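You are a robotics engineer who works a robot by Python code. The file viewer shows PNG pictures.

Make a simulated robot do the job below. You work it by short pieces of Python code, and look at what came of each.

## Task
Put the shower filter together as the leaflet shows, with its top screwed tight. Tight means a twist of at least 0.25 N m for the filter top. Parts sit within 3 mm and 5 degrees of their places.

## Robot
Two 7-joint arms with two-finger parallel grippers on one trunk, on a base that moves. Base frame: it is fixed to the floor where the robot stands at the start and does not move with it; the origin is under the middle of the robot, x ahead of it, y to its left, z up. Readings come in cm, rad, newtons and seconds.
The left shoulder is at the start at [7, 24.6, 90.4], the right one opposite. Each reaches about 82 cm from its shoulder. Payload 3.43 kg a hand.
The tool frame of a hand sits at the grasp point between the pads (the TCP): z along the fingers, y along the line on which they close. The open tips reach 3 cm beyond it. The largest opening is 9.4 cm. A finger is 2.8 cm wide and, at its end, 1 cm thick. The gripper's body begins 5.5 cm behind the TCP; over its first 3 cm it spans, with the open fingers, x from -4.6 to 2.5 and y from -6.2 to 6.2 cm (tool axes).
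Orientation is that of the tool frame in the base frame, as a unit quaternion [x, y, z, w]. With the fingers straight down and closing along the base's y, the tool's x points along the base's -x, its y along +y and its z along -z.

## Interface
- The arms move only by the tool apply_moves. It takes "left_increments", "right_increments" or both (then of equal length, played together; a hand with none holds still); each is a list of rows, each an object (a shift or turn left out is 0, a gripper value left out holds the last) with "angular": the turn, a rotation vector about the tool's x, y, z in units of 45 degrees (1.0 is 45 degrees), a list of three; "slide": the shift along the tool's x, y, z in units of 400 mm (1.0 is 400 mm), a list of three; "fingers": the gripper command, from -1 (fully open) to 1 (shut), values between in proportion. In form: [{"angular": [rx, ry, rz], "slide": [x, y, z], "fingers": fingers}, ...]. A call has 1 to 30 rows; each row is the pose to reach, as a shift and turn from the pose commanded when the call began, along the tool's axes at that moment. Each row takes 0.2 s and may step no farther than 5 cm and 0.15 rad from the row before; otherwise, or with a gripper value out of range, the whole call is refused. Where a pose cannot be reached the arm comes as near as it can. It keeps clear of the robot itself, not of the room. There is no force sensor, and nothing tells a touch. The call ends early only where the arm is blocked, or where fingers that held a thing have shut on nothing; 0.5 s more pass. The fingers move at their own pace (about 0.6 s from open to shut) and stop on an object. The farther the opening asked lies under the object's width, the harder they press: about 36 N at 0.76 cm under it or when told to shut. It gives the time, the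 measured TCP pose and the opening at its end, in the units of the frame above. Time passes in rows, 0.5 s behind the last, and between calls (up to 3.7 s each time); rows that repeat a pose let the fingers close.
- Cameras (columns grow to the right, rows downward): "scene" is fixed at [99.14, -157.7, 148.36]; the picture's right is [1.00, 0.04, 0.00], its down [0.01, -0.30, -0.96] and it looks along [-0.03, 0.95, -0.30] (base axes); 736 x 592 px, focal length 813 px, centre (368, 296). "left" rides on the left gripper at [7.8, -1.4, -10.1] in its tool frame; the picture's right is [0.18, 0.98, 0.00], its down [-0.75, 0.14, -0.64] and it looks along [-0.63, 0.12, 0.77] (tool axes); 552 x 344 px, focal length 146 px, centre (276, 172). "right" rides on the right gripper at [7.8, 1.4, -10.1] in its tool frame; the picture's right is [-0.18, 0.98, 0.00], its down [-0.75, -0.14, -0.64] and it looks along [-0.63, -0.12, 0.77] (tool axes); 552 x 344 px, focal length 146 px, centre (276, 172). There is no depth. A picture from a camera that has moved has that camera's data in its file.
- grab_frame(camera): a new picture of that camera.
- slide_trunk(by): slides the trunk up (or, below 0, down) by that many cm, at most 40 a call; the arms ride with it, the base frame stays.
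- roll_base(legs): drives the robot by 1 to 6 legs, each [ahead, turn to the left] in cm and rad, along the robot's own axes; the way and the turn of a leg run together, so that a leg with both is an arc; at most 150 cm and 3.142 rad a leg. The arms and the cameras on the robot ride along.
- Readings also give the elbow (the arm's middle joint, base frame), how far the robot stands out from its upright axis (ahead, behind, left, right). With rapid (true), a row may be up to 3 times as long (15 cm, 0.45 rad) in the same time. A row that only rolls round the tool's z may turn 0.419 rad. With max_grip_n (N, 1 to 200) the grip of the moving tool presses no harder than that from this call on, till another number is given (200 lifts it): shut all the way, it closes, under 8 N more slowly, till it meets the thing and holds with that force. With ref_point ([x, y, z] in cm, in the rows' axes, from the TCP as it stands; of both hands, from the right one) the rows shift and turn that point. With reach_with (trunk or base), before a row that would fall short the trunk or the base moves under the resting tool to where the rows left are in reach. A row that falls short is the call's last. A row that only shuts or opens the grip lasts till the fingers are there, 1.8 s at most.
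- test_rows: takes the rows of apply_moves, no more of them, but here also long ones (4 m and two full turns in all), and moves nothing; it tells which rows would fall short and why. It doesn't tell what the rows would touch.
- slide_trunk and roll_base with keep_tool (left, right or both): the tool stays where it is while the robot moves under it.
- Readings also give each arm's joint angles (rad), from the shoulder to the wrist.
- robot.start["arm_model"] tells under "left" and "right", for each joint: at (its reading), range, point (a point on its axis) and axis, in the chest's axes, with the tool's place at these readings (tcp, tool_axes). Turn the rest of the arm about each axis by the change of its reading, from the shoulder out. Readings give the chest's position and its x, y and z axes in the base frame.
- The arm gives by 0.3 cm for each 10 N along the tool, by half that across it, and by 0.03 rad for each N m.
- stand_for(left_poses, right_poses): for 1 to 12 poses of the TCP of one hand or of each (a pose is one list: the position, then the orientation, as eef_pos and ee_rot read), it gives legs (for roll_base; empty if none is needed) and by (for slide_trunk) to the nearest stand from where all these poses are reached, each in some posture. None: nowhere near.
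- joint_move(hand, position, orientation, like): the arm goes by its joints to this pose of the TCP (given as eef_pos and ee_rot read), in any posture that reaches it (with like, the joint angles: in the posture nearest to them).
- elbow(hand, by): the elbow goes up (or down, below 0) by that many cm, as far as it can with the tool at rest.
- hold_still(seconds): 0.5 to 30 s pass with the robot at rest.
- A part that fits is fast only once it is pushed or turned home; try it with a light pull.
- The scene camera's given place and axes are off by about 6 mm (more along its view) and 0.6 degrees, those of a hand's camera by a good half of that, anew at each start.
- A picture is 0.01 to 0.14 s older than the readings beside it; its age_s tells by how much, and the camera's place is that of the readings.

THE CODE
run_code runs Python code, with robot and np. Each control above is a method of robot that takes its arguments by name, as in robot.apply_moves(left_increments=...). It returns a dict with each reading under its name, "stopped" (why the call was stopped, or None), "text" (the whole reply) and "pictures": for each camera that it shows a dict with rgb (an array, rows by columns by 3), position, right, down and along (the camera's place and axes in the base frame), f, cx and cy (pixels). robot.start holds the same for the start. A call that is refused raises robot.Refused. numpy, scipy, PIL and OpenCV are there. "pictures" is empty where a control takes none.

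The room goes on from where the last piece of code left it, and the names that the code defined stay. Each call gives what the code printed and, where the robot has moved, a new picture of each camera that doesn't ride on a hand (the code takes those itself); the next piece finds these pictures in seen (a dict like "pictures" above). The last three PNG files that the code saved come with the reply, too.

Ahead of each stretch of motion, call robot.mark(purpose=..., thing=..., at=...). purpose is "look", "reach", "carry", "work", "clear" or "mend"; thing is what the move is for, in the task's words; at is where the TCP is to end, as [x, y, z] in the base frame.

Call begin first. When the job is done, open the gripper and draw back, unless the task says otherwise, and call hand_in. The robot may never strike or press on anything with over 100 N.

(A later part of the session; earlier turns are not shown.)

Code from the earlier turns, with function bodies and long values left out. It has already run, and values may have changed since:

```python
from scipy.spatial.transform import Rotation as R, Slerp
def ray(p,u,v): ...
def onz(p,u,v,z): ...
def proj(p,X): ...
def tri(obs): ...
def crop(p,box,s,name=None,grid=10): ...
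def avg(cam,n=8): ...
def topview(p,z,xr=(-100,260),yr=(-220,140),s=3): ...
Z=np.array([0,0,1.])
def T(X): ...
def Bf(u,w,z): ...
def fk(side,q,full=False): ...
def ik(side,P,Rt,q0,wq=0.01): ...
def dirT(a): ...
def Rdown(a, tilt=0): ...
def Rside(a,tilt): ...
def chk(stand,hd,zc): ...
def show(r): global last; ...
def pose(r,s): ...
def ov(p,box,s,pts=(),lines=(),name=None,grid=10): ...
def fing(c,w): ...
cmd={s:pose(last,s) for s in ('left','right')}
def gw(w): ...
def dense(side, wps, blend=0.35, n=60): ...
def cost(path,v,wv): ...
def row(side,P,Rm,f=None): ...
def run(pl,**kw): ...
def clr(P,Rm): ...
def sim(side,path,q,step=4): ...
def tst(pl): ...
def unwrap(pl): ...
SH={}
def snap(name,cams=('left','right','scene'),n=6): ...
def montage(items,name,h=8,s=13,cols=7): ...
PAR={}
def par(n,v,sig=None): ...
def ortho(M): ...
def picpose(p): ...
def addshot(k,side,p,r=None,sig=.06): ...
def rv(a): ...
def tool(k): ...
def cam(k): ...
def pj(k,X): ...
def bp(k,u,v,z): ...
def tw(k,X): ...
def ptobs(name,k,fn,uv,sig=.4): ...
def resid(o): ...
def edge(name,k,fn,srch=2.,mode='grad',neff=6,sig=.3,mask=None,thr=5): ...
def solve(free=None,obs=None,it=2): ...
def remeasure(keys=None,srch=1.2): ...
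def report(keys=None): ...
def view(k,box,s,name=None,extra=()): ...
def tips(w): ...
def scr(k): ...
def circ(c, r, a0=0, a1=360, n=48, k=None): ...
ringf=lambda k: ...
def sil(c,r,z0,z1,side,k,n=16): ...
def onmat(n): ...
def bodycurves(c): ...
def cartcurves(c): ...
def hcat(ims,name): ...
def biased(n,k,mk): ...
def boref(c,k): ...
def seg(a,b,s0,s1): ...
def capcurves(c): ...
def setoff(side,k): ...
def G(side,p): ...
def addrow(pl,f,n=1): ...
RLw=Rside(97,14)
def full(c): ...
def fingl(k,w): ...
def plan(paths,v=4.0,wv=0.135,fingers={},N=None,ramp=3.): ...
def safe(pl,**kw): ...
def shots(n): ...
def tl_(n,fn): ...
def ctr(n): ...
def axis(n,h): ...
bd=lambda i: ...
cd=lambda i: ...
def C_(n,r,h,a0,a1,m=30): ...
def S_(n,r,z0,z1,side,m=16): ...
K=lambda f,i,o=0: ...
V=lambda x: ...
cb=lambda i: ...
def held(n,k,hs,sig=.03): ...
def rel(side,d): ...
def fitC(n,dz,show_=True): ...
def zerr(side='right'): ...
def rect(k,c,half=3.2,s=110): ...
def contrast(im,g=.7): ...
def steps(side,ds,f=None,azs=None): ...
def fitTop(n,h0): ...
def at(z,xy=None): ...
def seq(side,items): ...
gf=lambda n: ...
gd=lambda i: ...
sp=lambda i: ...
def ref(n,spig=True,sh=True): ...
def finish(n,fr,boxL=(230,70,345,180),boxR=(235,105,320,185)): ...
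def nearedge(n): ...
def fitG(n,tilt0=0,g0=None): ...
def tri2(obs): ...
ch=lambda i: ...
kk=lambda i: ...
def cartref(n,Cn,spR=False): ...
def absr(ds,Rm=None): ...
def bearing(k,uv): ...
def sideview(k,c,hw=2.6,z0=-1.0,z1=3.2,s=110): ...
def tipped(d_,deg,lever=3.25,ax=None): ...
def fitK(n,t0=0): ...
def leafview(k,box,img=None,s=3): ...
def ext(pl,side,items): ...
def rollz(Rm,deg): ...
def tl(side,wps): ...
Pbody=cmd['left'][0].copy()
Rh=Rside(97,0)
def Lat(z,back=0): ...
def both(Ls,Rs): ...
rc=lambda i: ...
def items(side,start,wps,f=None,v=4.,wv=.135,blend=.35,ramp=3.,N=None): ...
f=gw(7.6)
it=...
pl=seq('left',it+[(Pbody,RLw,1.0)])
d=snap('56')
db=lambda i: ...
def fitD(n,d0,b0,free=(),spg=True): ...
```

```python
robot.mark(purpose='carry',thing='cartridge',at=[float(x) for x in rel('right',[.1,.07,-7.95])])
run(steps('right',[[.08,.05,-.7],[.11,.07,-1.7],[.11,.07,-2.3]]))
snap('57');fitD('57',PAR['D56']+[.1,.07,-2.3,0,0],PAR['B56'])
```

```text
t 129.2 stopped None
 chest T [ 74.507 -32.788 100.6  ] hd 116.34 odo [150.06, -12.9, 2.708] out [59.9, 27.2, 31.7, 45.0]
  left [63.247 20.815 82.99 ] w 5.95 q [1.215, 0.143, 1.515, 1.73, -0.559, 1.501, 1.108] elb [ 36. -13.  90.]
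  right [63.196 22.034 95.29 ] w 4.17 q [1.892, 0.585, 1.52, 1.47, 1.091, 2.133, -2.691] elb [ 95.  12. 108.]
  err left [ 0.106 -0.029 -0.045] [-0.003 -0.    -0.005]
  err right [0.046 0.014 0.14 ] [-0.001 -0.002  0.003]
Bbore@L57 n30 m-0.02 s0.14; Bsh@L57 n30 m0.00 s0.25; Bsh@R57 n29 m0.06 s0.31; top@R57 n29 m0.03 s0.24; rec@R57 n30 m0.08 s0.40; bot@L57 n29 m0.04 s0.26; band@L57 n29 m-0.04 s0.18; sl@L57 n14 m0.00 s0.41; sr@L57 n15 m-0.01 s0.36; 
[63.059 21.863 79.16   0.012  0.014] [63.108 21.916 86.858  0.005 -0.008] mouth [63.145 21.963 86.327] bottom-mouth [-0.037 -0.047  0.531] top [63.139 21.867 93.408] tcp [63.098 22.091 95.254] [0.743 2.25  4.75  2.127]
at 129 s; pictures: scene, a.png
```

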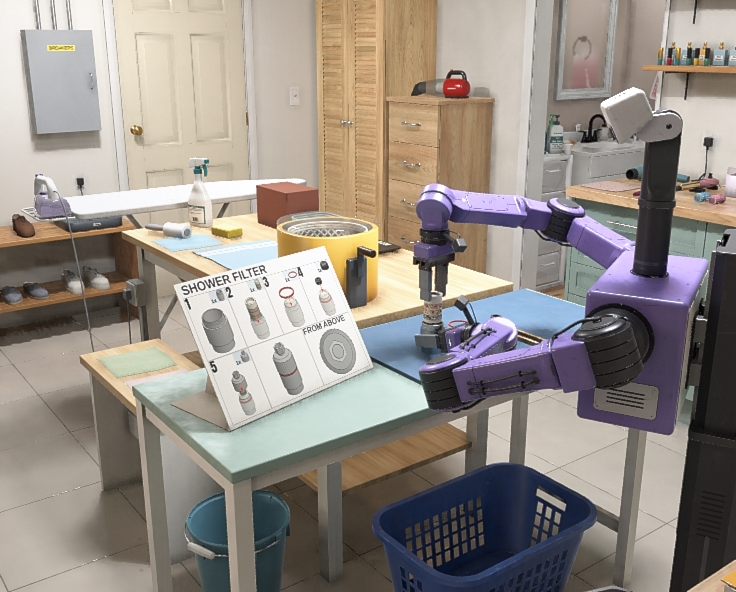

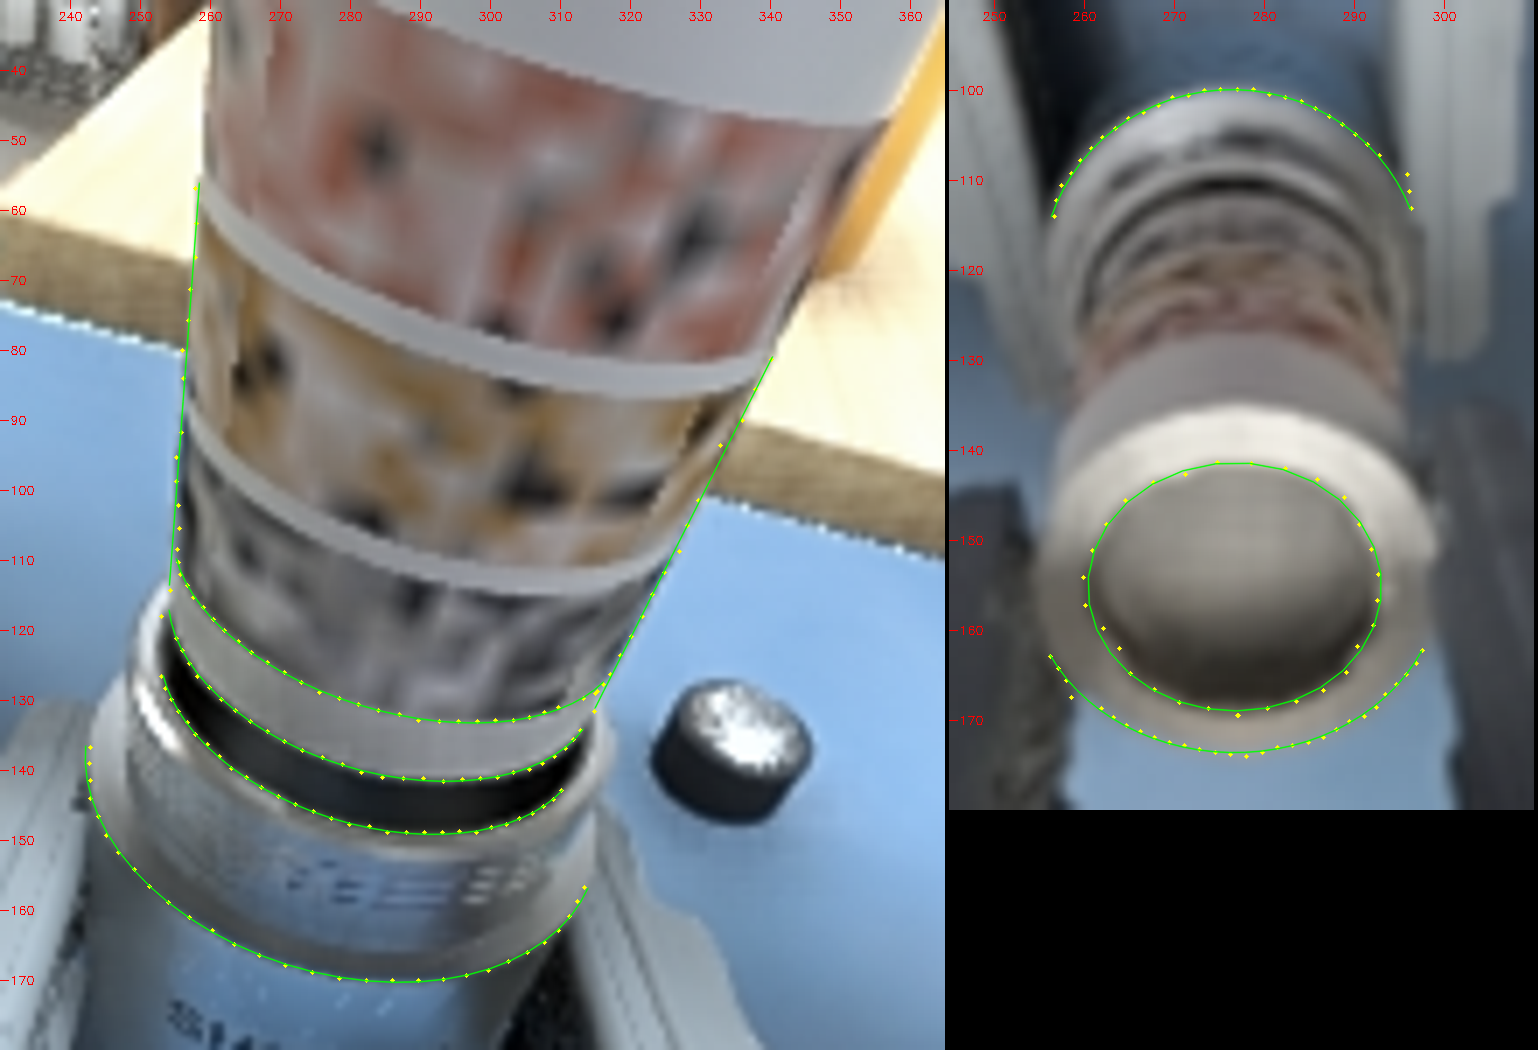

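```python
run(steps('right',[[.03,.04,-.25],[.04,.04,-.5],[.04,.04,-.7],[.04,.04,-.88]]))
snap('58');fitD('58',PAR['D57']+[.04,.04,last['right_eef_pos'][2]-95.27,0,0],PAR['B57'])
```

```text
t 130.3 stopped None
 chest T [ 74.501 -32.796 100.6  ] hd 116.35 odo [150.06, -12.9, 2.708] out [59.9, 27.2, 31.7, 45.2]
  left [63.252 20.837 83.   ] w 5.95 q [1.215, 0.141, 1.515, 1.728, -0.559, 1.501, 1.108] elb [ 36. -13.  90.]
  right [63.076 22.091 94.17 ] w 4.17 q [1.874, 0.593, 1.52, 1.484, 1.089, 2.114, -2.676] elb [ 95.  12. 108.]
  err left [ 0.11  -0.007 -0.035] [ 0.002  0.001 -0.003]
  err right [-0.114  0.031 -0.1  ] [-0.004  0.001  0.006]
Bbore@L58 n24 m0.87 s0.78; Bsh@L58 n30 m-0.34 s0.44; Bsh@R58 n29 m0.14 s0.20; top@R58 n28 m0.04 s0.24; rec@R58 n30 m-0.01 s0.38; bot@L58 n16 m-0.90 s0.66; band@L58 n20 m0.82 s0.66; sl@L58 n14 m-0.03 s0.47; sr@L58 n12 m0.31 s0.34; 
[63.021 21.926 79.167  0.011  0.013] [63.088 21.907 85.796  0.014 -0.004] mouth [63.097 22.023 86.334] bottom-mouth [-0.009 -0.115 -0.539] top [63.179 21.88  92.346] tcp [63.131 22.134 94.169] [0.743 2.25  4.75  2.127]
at 130 s; pictures: scene, a.png
```

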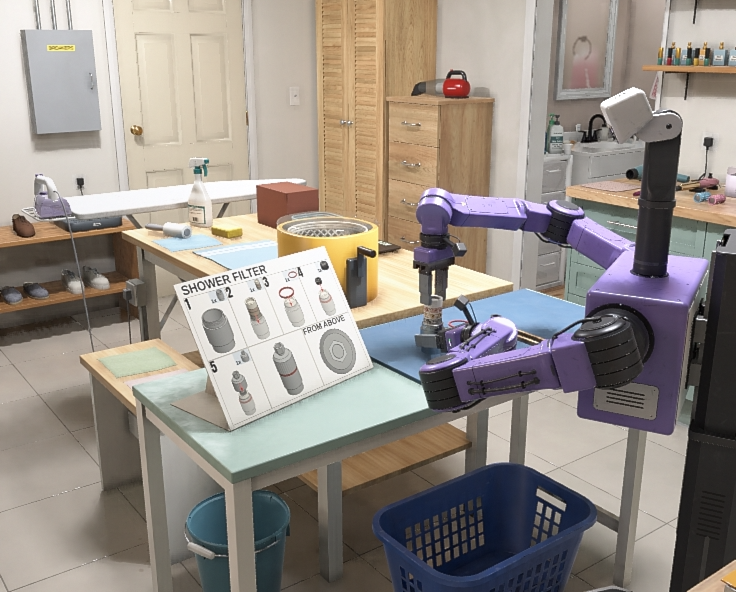

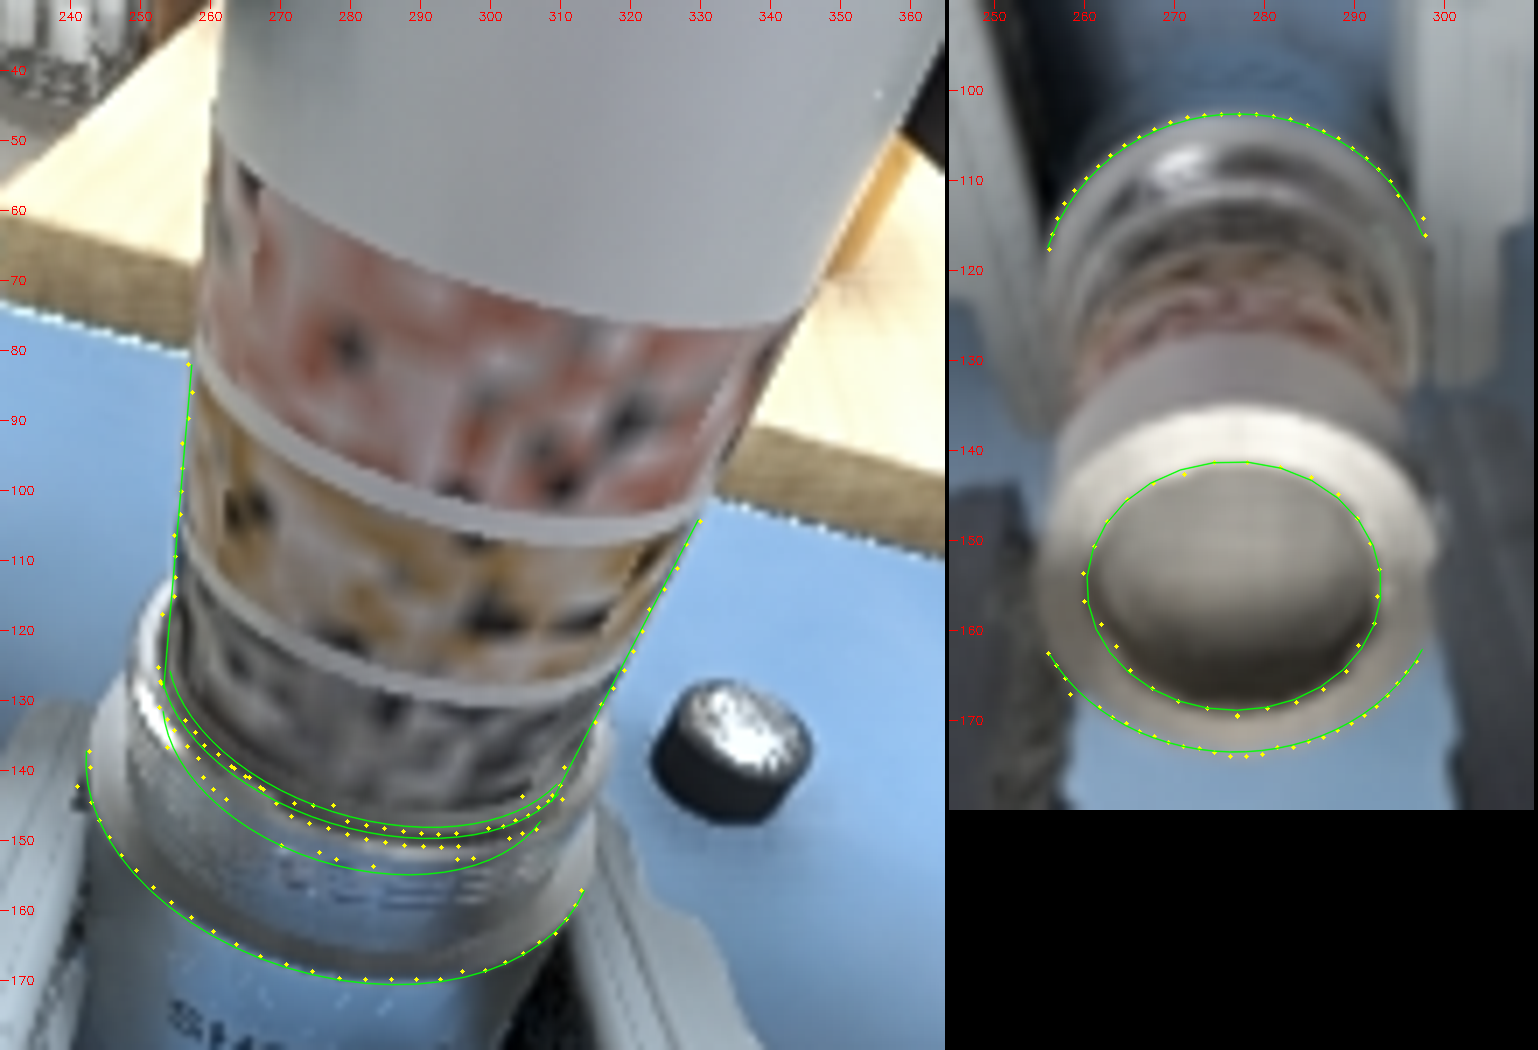

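```python
z0=T(cmd['right'][0])[2];print(z0)
run(steps('right',[[0,.01,-.6],[-.02,.03,-1.7],[-.04,.04,-2.8],[-.05,.04,-3.5],[-.05,.04,-3.85],[-.05,.04,-4.1]]))
if zerr()<0.18:
    run(steps('right',[[0,0,-.3],[0,0,-.6],[0,0,-.85]]))
d=snap('59')
hcat([crop(d['left'],(220,20,360,190),5),crop(d['right'],(225,80,330,190),7),crop(d['scene'],(405,280,465,360),9)],'b.png')
def fitT(n,b0,h0,box=(225,60,355,180),far=True):
    shots(n);L,Rr='L'+n,'R'+n;Bn,Dn='B'+n,'D'+n
    par(Bn,b0,[.1,.1,.03,.005,.005]);par(Dn,np.r_[axis(Bn,h0),b0[3:]],[.1,.1,.3,.007,.007])
    edge('Bsh',L,C_(Bn,K(bd,2),K(bd,5),-65,65),2.);edge('Bsh',Rr,C_(Bn,K(bd,2),K(bd,5),-50,50),2)
    edge('top',Rr,C_(Dn,K(rc,0),V(0),110,250),2);edge('rec',Rr,C_(Dn,K(rc,1),V(0),-180,180),1.5)
    edge('rec',L,C_(Dn,K(rc,1),V(0),-180,180),3)
    finish(n,[Bn,Dn,'sh_'+L,'sh_'+Rr],box,(240,100,315,185))
    print(PAR[Bn],PAR[Dn],'mouth',axis(Bn,bd(4)),'top-mouth',axis(Dn,0)-axis(Bn,bd(4)),'tcp',tool(Rr)[0])
fitT('59',PAR['B57'],last['right_eef_pos'][2]-1.83-79.16)
```

```text
94.27000000000001
t 132.0 stopped None
 chest T [ 74.509 -32.802 100.59 ] hd 116.34 odo [150.06, -12.9, 2.708] out [59.9, 27.2, 31.7, 45.7]
  left [63.254 20.823 82.99 ] w 5.95 q [1.215, 0.143, 1.515, 1.728, -0.559, 1.501, 1.11] elb [ 36. -13.  90.]
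  right [63.093 22.129 90.22 ] w 4.17 q [1.796, 0.614, 1.515, 1.529, 1.08, 2.026, -2.611] elb [ 95.  13. 106.]
  err left [ 0.112 -0.021 -0.045] [-0.002 -0.001 -0.003]
  err right [-0.047  0.029  0.05 ] [-0.003  0.003  0.003]
t 132.9 stopped None
 chest T [ 74.512 -32.83  100.61 ] hd 116.35 odo [150.06, -12.9, 2.708] out [59.9, 27.2, 31.7, 45.8]
  left [63.249 20.801 82.98 ] w 5.95 q [1.213, 0.143, 1.515, 1.728, -0.56, 1.499, 1.112] elb [ 36. -14.  90.]
  right [63.14  22.091 89.54 ] w 4.17 q [1.784, 0.616, 1.513, 1.534, 1.077, 2.012, -2.601] elb [ 95.  13. 105.]
  err left [ 0.107 -0.043 -0.055] [-0.001  0.001 -0.007]
  err right [-0.    -0.009  0.22 ] [-0.004  0.001  0.003]
Bsh@L59 n28 m-0.13 s0.35; Bsh@R59 n29 m0.07 s0.12; top@R59 n29 m0.12 s0.17; rec@R59 n30 m0.16 s0.29; rec@L59 n23 m0.16 s0.47; 
[62.998 21.887 79.173  0.011  0.015] [63.103 21.859 87.717  0.016  0.004] mouth [63.074 21.996 86.34 ] top-mouth [ 0.029 -0.137  1.377] tcp [63.07  22.116 89.513]
at 133 s; pictures: scene, b.png, a.png
```

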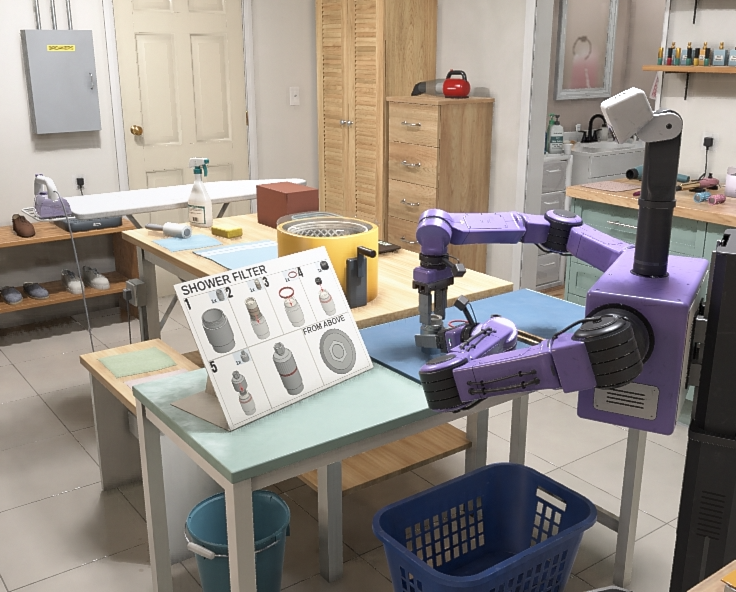

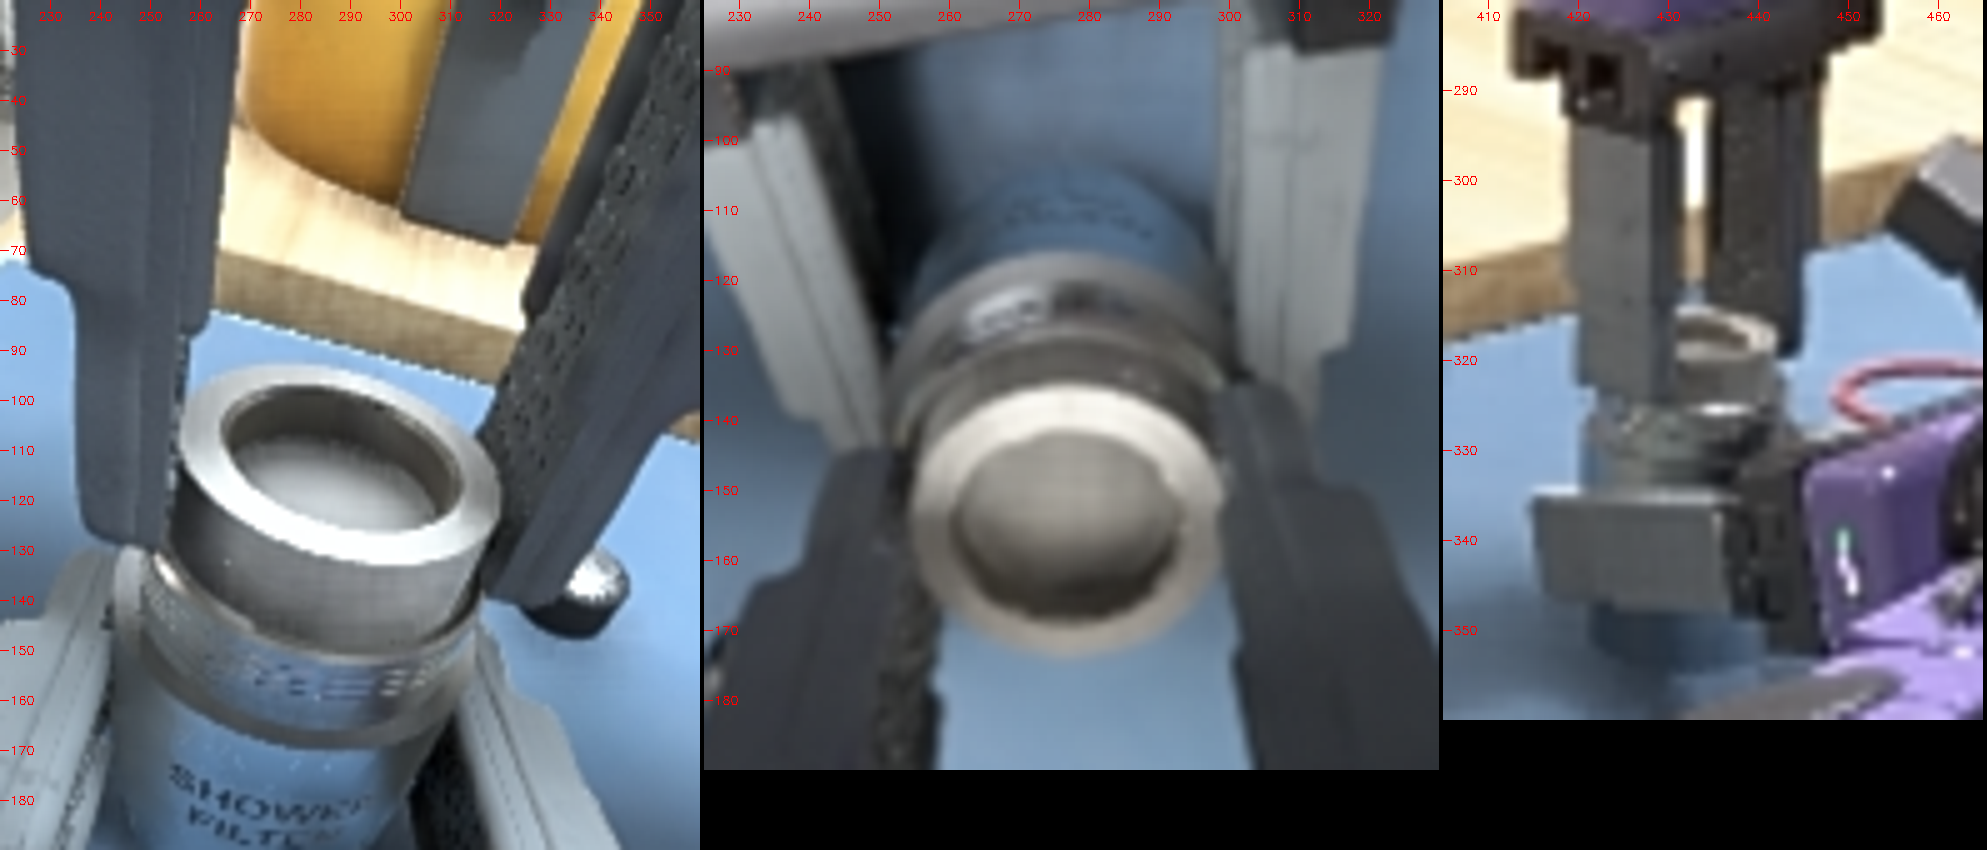

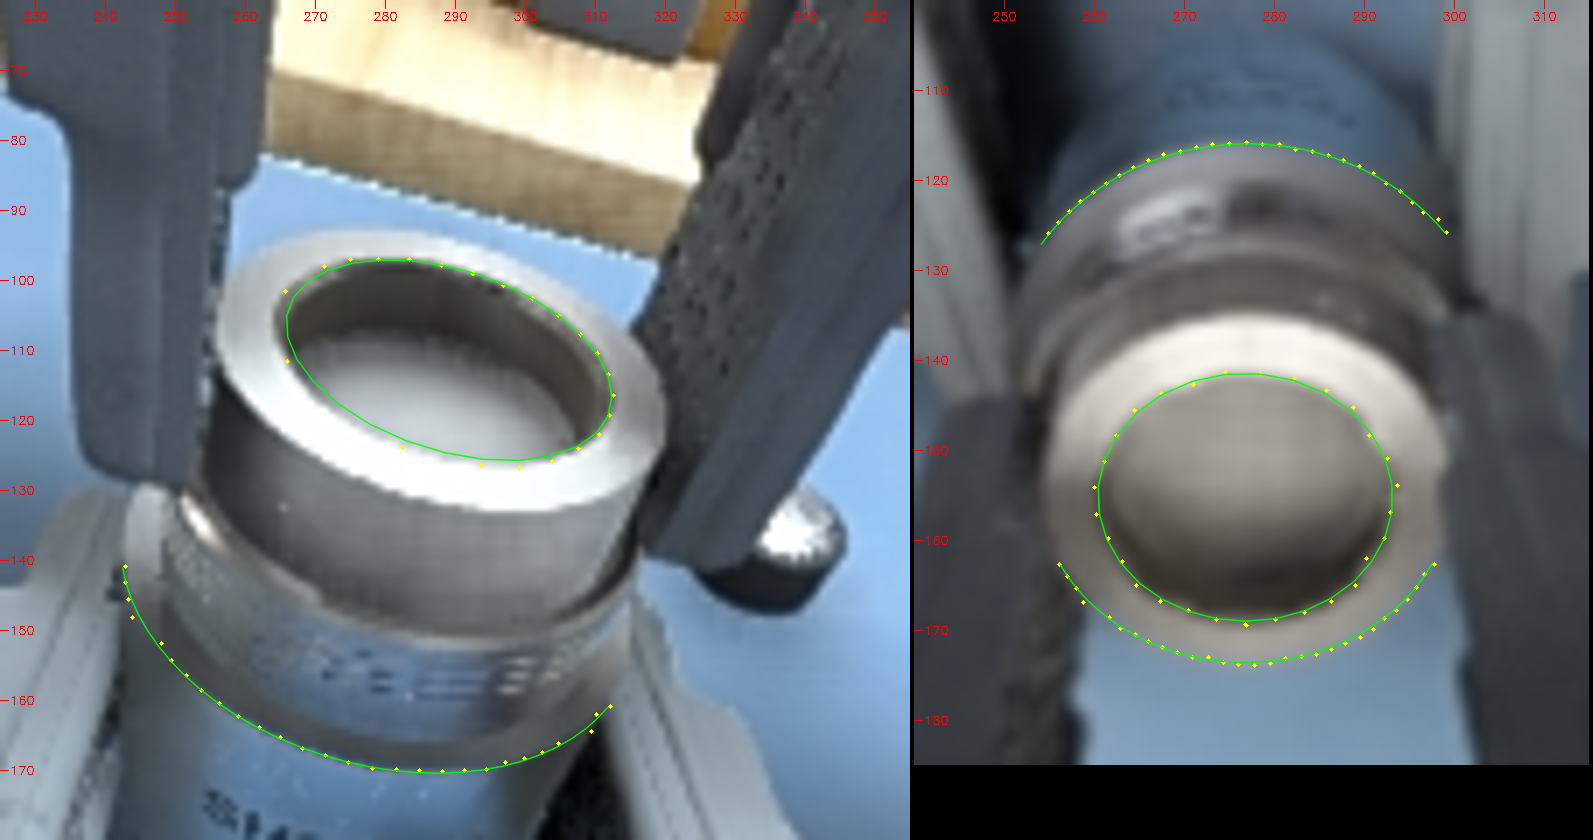

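```python
robot.mark(purpose='work',thing='cartridge',at=[float(x) for x in rel('right',[0,.03,-.4])])
run(steps('right',[[0,.03,-.2],[0,.04,-.4]]))
d=snap('60');fitT('60',PAR['B57'],last['right_eef_pos'][2]-1.83-79.16)
```

```text
t 133.5 stopped None
 chest T [ 74.514 -32.908 100.56 ] hd 116.34 odo [150.06, -12.9, 2.708] out [59.9, 27.2, 31.8, 45.7]
  left [63.241 20.808 82.98 ] w 5.95 q [1.213, 0.141, 1.517, 1.726, -0.559, 1.497, 1.114] elb [ 36. -14.  90.]
  right [63.116 22.11  89.54 ] w 4.17 q [1.784, 0.613, 1.51, 1.527, 1.079, 2.014, -2.606] elb [ 95.  13. 106.]
  err left [ 0.099 -0.037 -0.055] [-0.003 -0.002 -0.008]
  err right [-0.024 -0.03   0.62 ] [-0.     0.004  0.003]
Bsh@L60 n27 m0.00 s0.32; Bsh@R60 n29 m0.06 s0.13; top@R60 n29 m0.10 s0.16; rec@R60 n30 m0.25 s0.29; rec@L60 n22 m0.06 s0.35; 
[63.016 21.866 79.166  0.011  0.014] [63.121 21.847 87.717  0.014  0.011] mouth [63.092 21.969 86.333] top-mouth [ 0.029 -0.122  1.384] tcp [63.08  22.104 89.506]
at 134 s; pictures: scene, a.png
```

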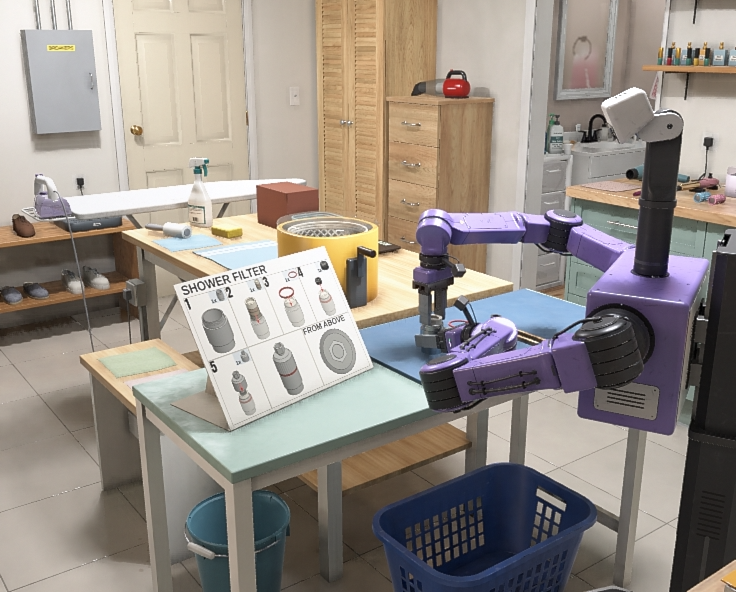

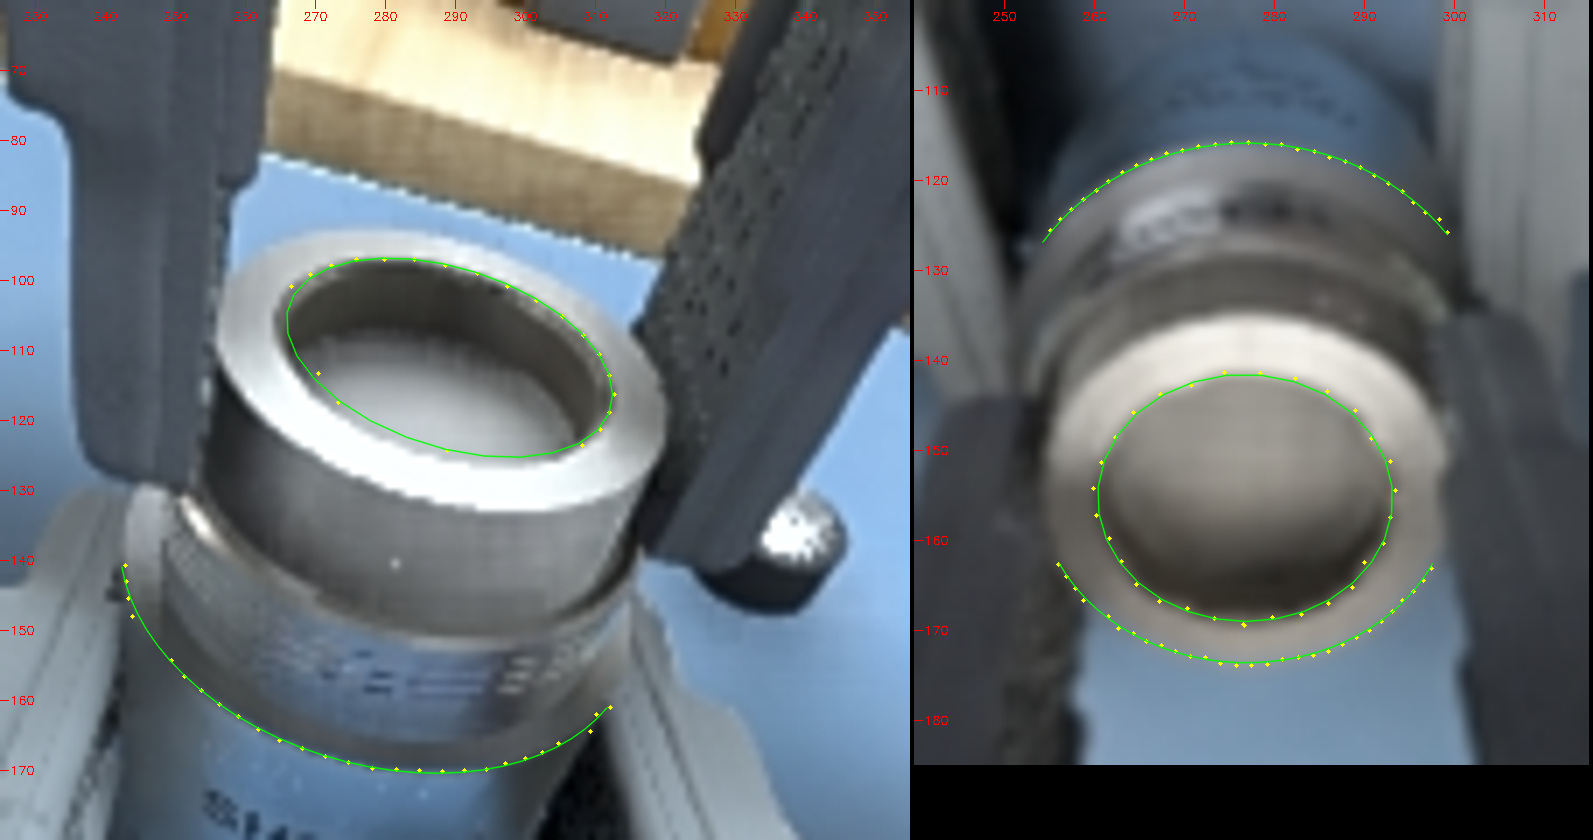

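```python
robot.mark(purpose='clear',thing='cartridge',at=[float(x) for x in rel('right',[0,0,1.1])])
Rc_=cmd['right'][1]
run(seq('right',[(rel('right',[0,0,.65]),Rc_,None),(rel('right',[0,0,.65]),Rc_,gw(5.2)),(rel('right',[0,0,1.1]),Rc_,gw(5.2))]))
d=snap('61');fitT('61',PAR['B57'],8.45)
```

```text
t 134.7 stopped None
 chest T [ 74.397 -32.943 100.4  ] hd 116.35 odo [150.06, -12.9, 2.708] out [60.0, 27.2, 31.7, 45.7]
  left [63.254 20.823 82.99 ] w 5.95 q [1.215, 0.141, 1.515, 1.728, -0.56, 1.501, 1.11] elb [ 36. -14.  90.]
  right [63.021 22.199 90.   ] w 5.2 q [1.798, 0.613, 1.508, 1.524, 1.084, 2.021, -2.613] elb [ 95.  13. 106.]
  err left [ 0.112 -0.021 -0.045] [ 0.     0.001 -0.004]
  err right [-0.119  0.059 -0.02 ] [-0.001  0.003  0.003]
Bsh@L61 n27 m-0.12 s0.32; Bsh@R61 n30 m0.09 s0.12; top@R61 n30 m0.17 s0.15; rec@R61 n30 m0.07 s0.37; rec@L61 n29 m0.52 s0.36; 
[62.987 21.888 79.182  0.011  0.016] [63.069 21.891 87.723  0.013  0.002] mouth [63.062 22.003 86.349] top-mouth [ 0.007 -0.111  1.374] tcp [63.047 22.247 89.958]
at 135 s; pictures: scene, a.png
```

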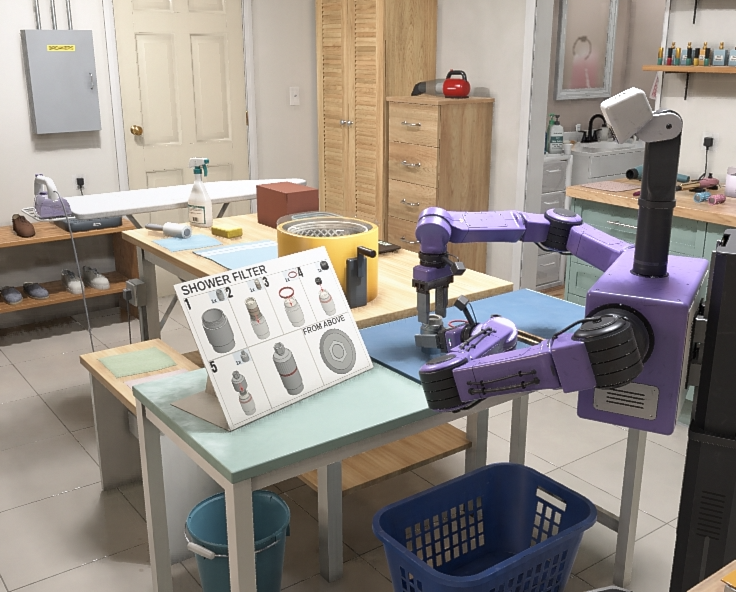

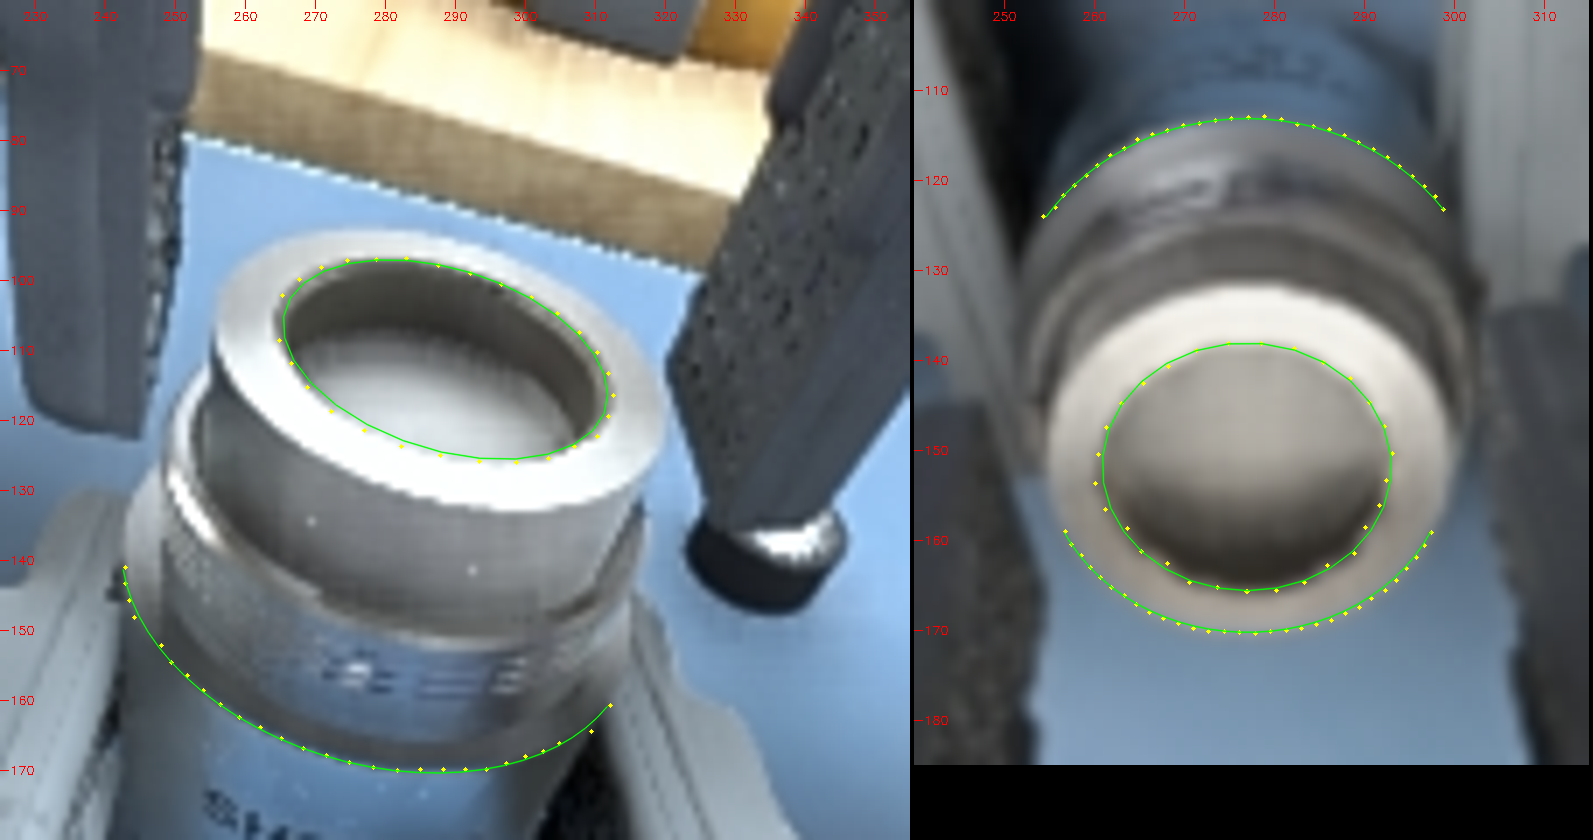

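```python
print([k for k in SH])
ks=['17','46','61']
hcat([crop(SH[k]['left'],(238,75,325,175),7) for k in ks],'a.png')
hcat([crop(SH[k]['scene'],(415,300,455,345),14) for k in ks],'b.png')
for k in ['46','47','48','49','50']:
    if k in SH: print(k,T(SH[k]['r']['right_eef_pos']),SH[k]['r']['right_grip_width'],T(SH[k]['cmd']['right'][0]))
```

```text
['3', '4', '5', '6', '6b', '7', '8', '9', '10', '11', '12', '13', '14', '15', '16', '17', '18', '19', '20', '21', '22', '23', '24', '25', '26', '27', '28', '29', '30', '31', '32', '33', '34', '35', '36', '37', '38', '39', '40', '41', '42', '43', '44', '45', '46', '47', '48', '49', '50', '51', '52', '53', '54', '55', '56', '57', '58', '59', '60', '61']
46 [63.096 21.973 88.16 ] 7.03 [63.05 21.88 88.1 ]
47 [62.957 21.879 87.99 ] 5.8 [63.08 21.88 87.98]
48 [63.026 21.58  89.88 ] 5.64 [63.08 21.88 89.78]
49 [63.174 21.092 93.78 ] 5.65 [63.18 21.18 93.98]
50 [80.9   31.727 82.17 ] 7.04 [81.   31.75 82.2 ]
at 135 s; pictures: a.png, b.png
```

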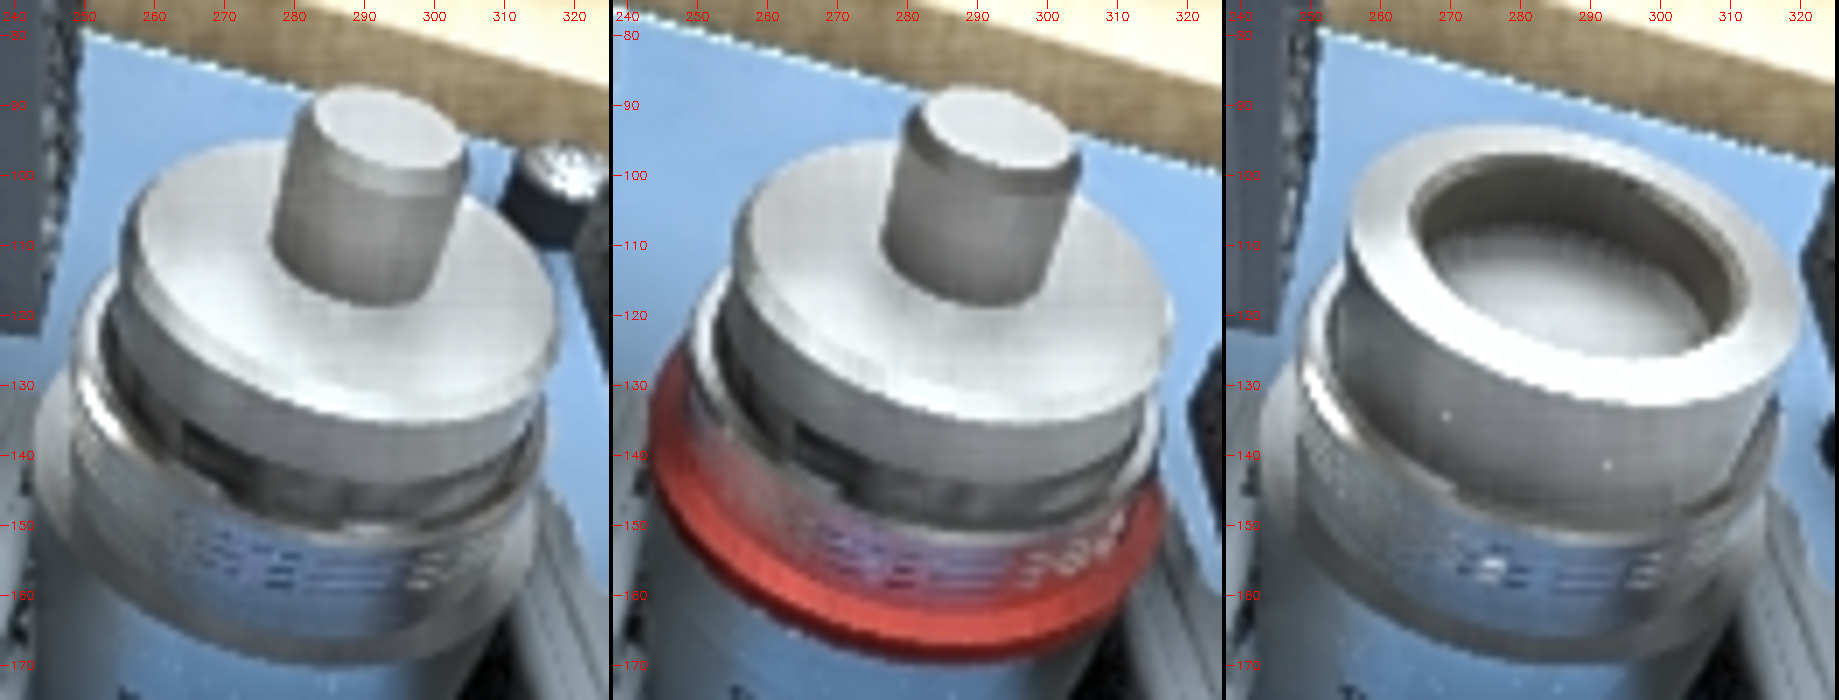

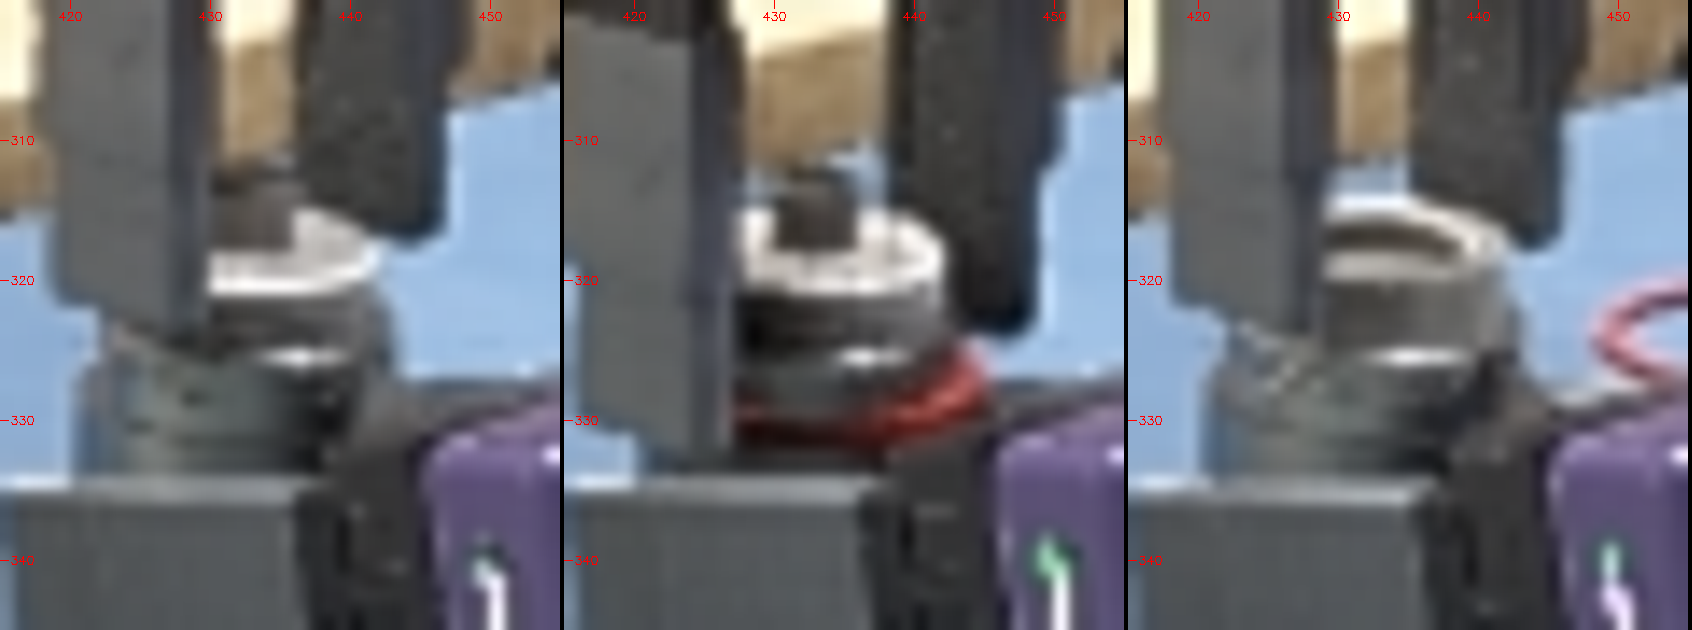

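```python
robot.mark(purpose='work',thing='cartridge',at=[float(x) for x in rel('right',[0,0,.25])])
run(seq('right',[(rel('right',[0,0,0]),Rc_,1.0)]+[(rel('right',[0,0,z]),Rc_,None) for z in(-.35,-.7)]))
d=snap('62');fitT('62',PAR['B57'],8.55)
run(seq('right',[(rel('right',[0,0,z]),Rc_,None) for z in(.5,.8,.95)]))
d=snap('63');fitT('63',PAR['B57'],8.6)
hcat([crop(SH[k]['left'],(238,75,325,175),7) for k in ['61','62','63']],'a.png')
```

```text
t 135.9 stopped None
 chest T [ 74.565 -32.924 100.5  ] hd 116.34 odo [150.06, -12.9, 2.708] out [60.0, 27.2, 31.8, 45.6]
  left [63.241 20.808 82.98 ] w 5.95 q [1.213, 0.141, 1.515, 1.726, -0.559, 1.497, 1.114] elb [ 36. -14.  90.]
  right [63.043 22.13  90.03 ] w 4.2 q [1.798, 0.609, 1.504, 1.52, 1.082, 2.019, -2.613] elb [ 95.  13. 106.]
  err left [ 0.099 -0.037 -0.055] [-0.002  0.    -0.006]
  err right [-0.097 -0.01   0.71 ] [0.003 0.001 0.003]
Bsh@L62 n29 m-0.11 s0.23; Bsh@R62 n30 m0.09 s0.10; top@R62 n29 m0.13 s0.22; rec@R62 n30 m0.14 s0.46; rec@L62 n29 m0.54 s0.38; 
[62.992 21.862 79.176  0.011  0.015] [63.088 21.858 87.709  0.013  0.   ] mouth [63.07  21.97  86.343] top-mouth [ 0.017 -0.112  1.366] tcp [63.022 22.189 89.976]
t 136.8 stopped None
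 chest T [ 74.539 -32.877 100.38 ] hd 116.35 odo [150.07, -12.9, 2.708] out [60.1, 27.2, 31.7, 45.7]
  left [63.261 20.817 82.99 ] w 5.95 q [1.216, 0.141, 1.515, 1.73, -0.559, 1.503, 1.108] elb [ 36. -14.  90.]
  right [62.982 22.23  90.19 ] w 4.2 q [1.801, 0.609, 1.504, 1.52, 1.087, 2.023, -2.615] elb [ 95.  13. 106.]
  err left [ 0.12  -0.027 -0.045] [-0.002 -0.001 -0.003]
  err right [-0.158  0.09  -0.08 ] [0.    0.006 0.001]
Bsh@L63 n30 m-0.09 s0.22; Bsh@R63 n30 m0.10 s0.16; top@R63 n29 m0.15 s0.23; rec@R63 n30 m0.20 s0.45; rec@L63 n30 m0.42 s0.52; 
[63.015 21.89  79.178  0.011  0.016] [63.07  21.921 87.783  0.014 -0.   ] mouth [63.097 22.002 86.346] top-mouth [-0.027 -0.08   1.437] tcp [63.017 22.23  90.114]
at 137 s; pictures: scene, a.png
```

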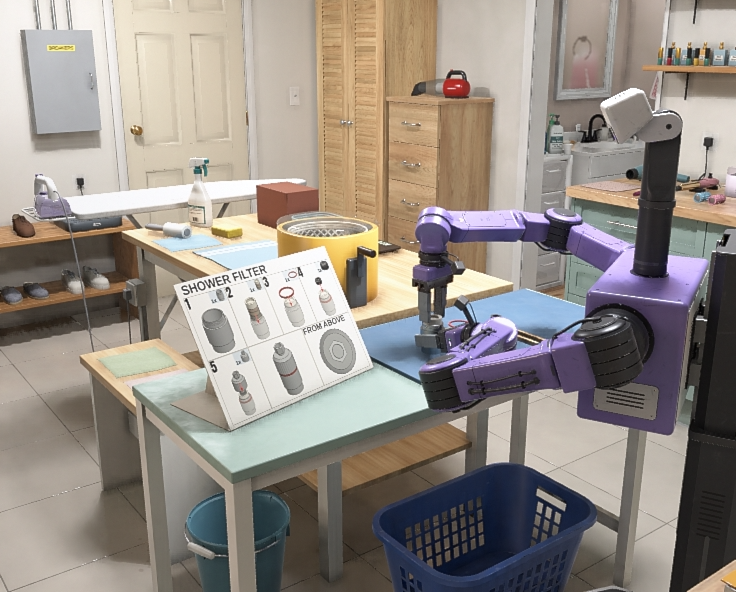

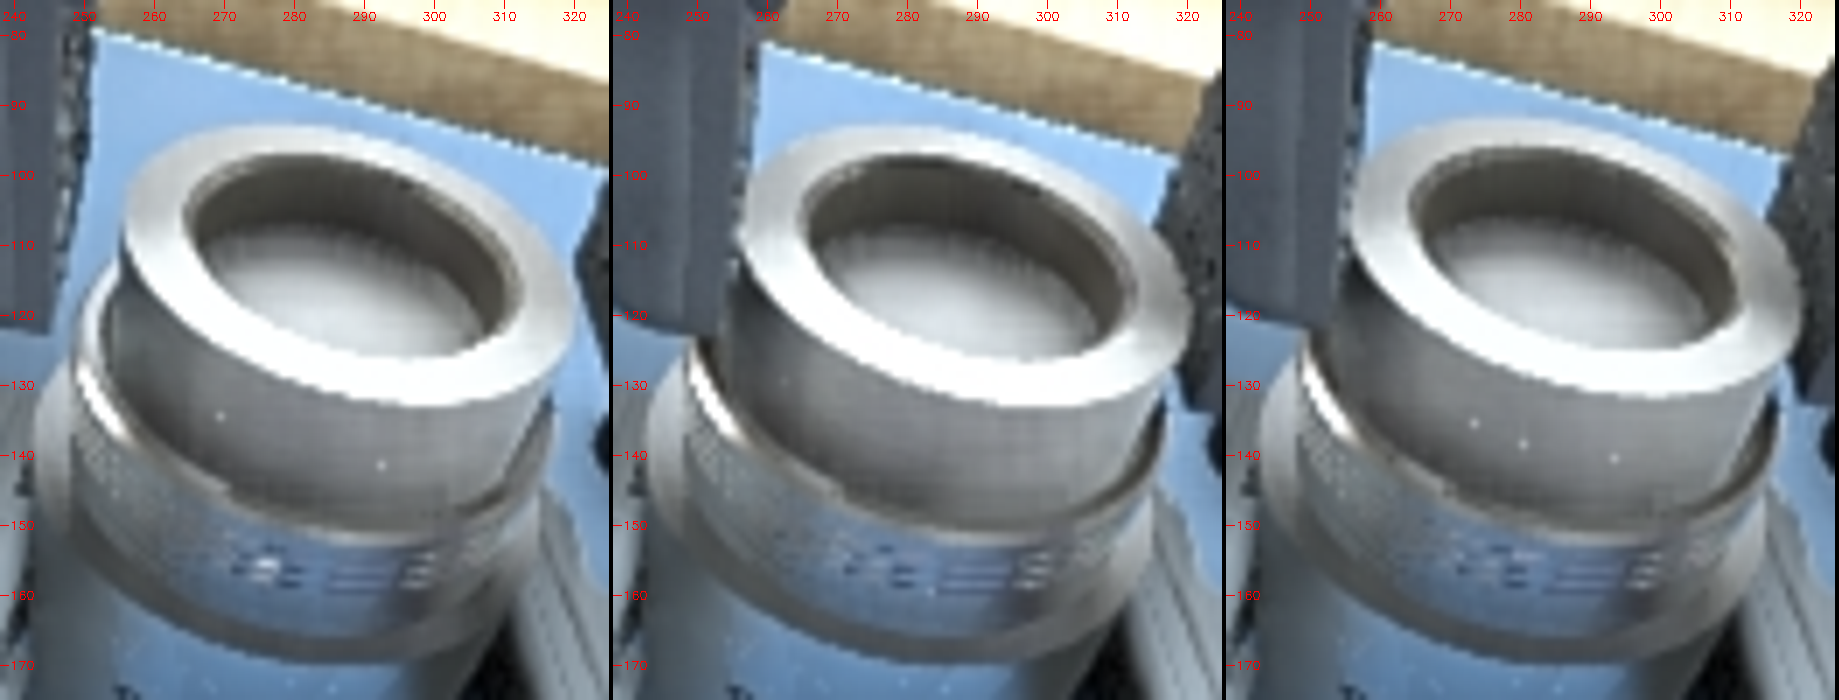

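```python
run(seq('right',[(rel('right',[0,0,z]),Rc_,None) for z in(.12,.25)]))
d=snap('64');fitT('64',PAR['B57'],8.7)
hcat([crop(SH[k]['left'],(238,75,325,175),7) for k in ['62','63','64']],'a.png')
```

```text
t 137.6 stopped None
 chest T [ 74.539 -32.877 100.4  ] hd 116.35 odo [150.06, -12.9, 2.708] out [60.0, 27.2, 31.7, 45.7]
  left [63.261 20.817 82.99 ] w 5.95 q [1.215, 0.141, 1.515, 1.73, -0.559, 1.501, 1.108] elb [ 36. -14.  90.]
  right [63.135 22.197 90.48 ] w 4.2 q [1.81, 0.613, 1.504, 1.522, 1.091, 2.028, -2.618] elb [ 95.  13. 106.]
  err left [ 0.12  -0.027 -0.045] [ 0.    -0.001 -0.005]
  err right [-0.005  0.057 -0.04 ] [-0.002  0.005  0.001]
Bsh@L64 n29 m-0.03 s0.18; Bsh@R64 n30 m0.03 s0.28; top@R64 n29 m0.26 s0.21; rec@R64 n30 m0.33 s0.51; rec@L64 n21 m-0.18 s0.24; 
[63.015 21.92  79.17   0.011  0.016] [63.143 22.015 88.036  0.014  0.01 ] mouth [63.096 22.033 86.337] top-mouth [ 0.047 -0.018  1.699] tcp [63.094 22.243 90.449]
at 138 s; pictures: scene, a.png
```

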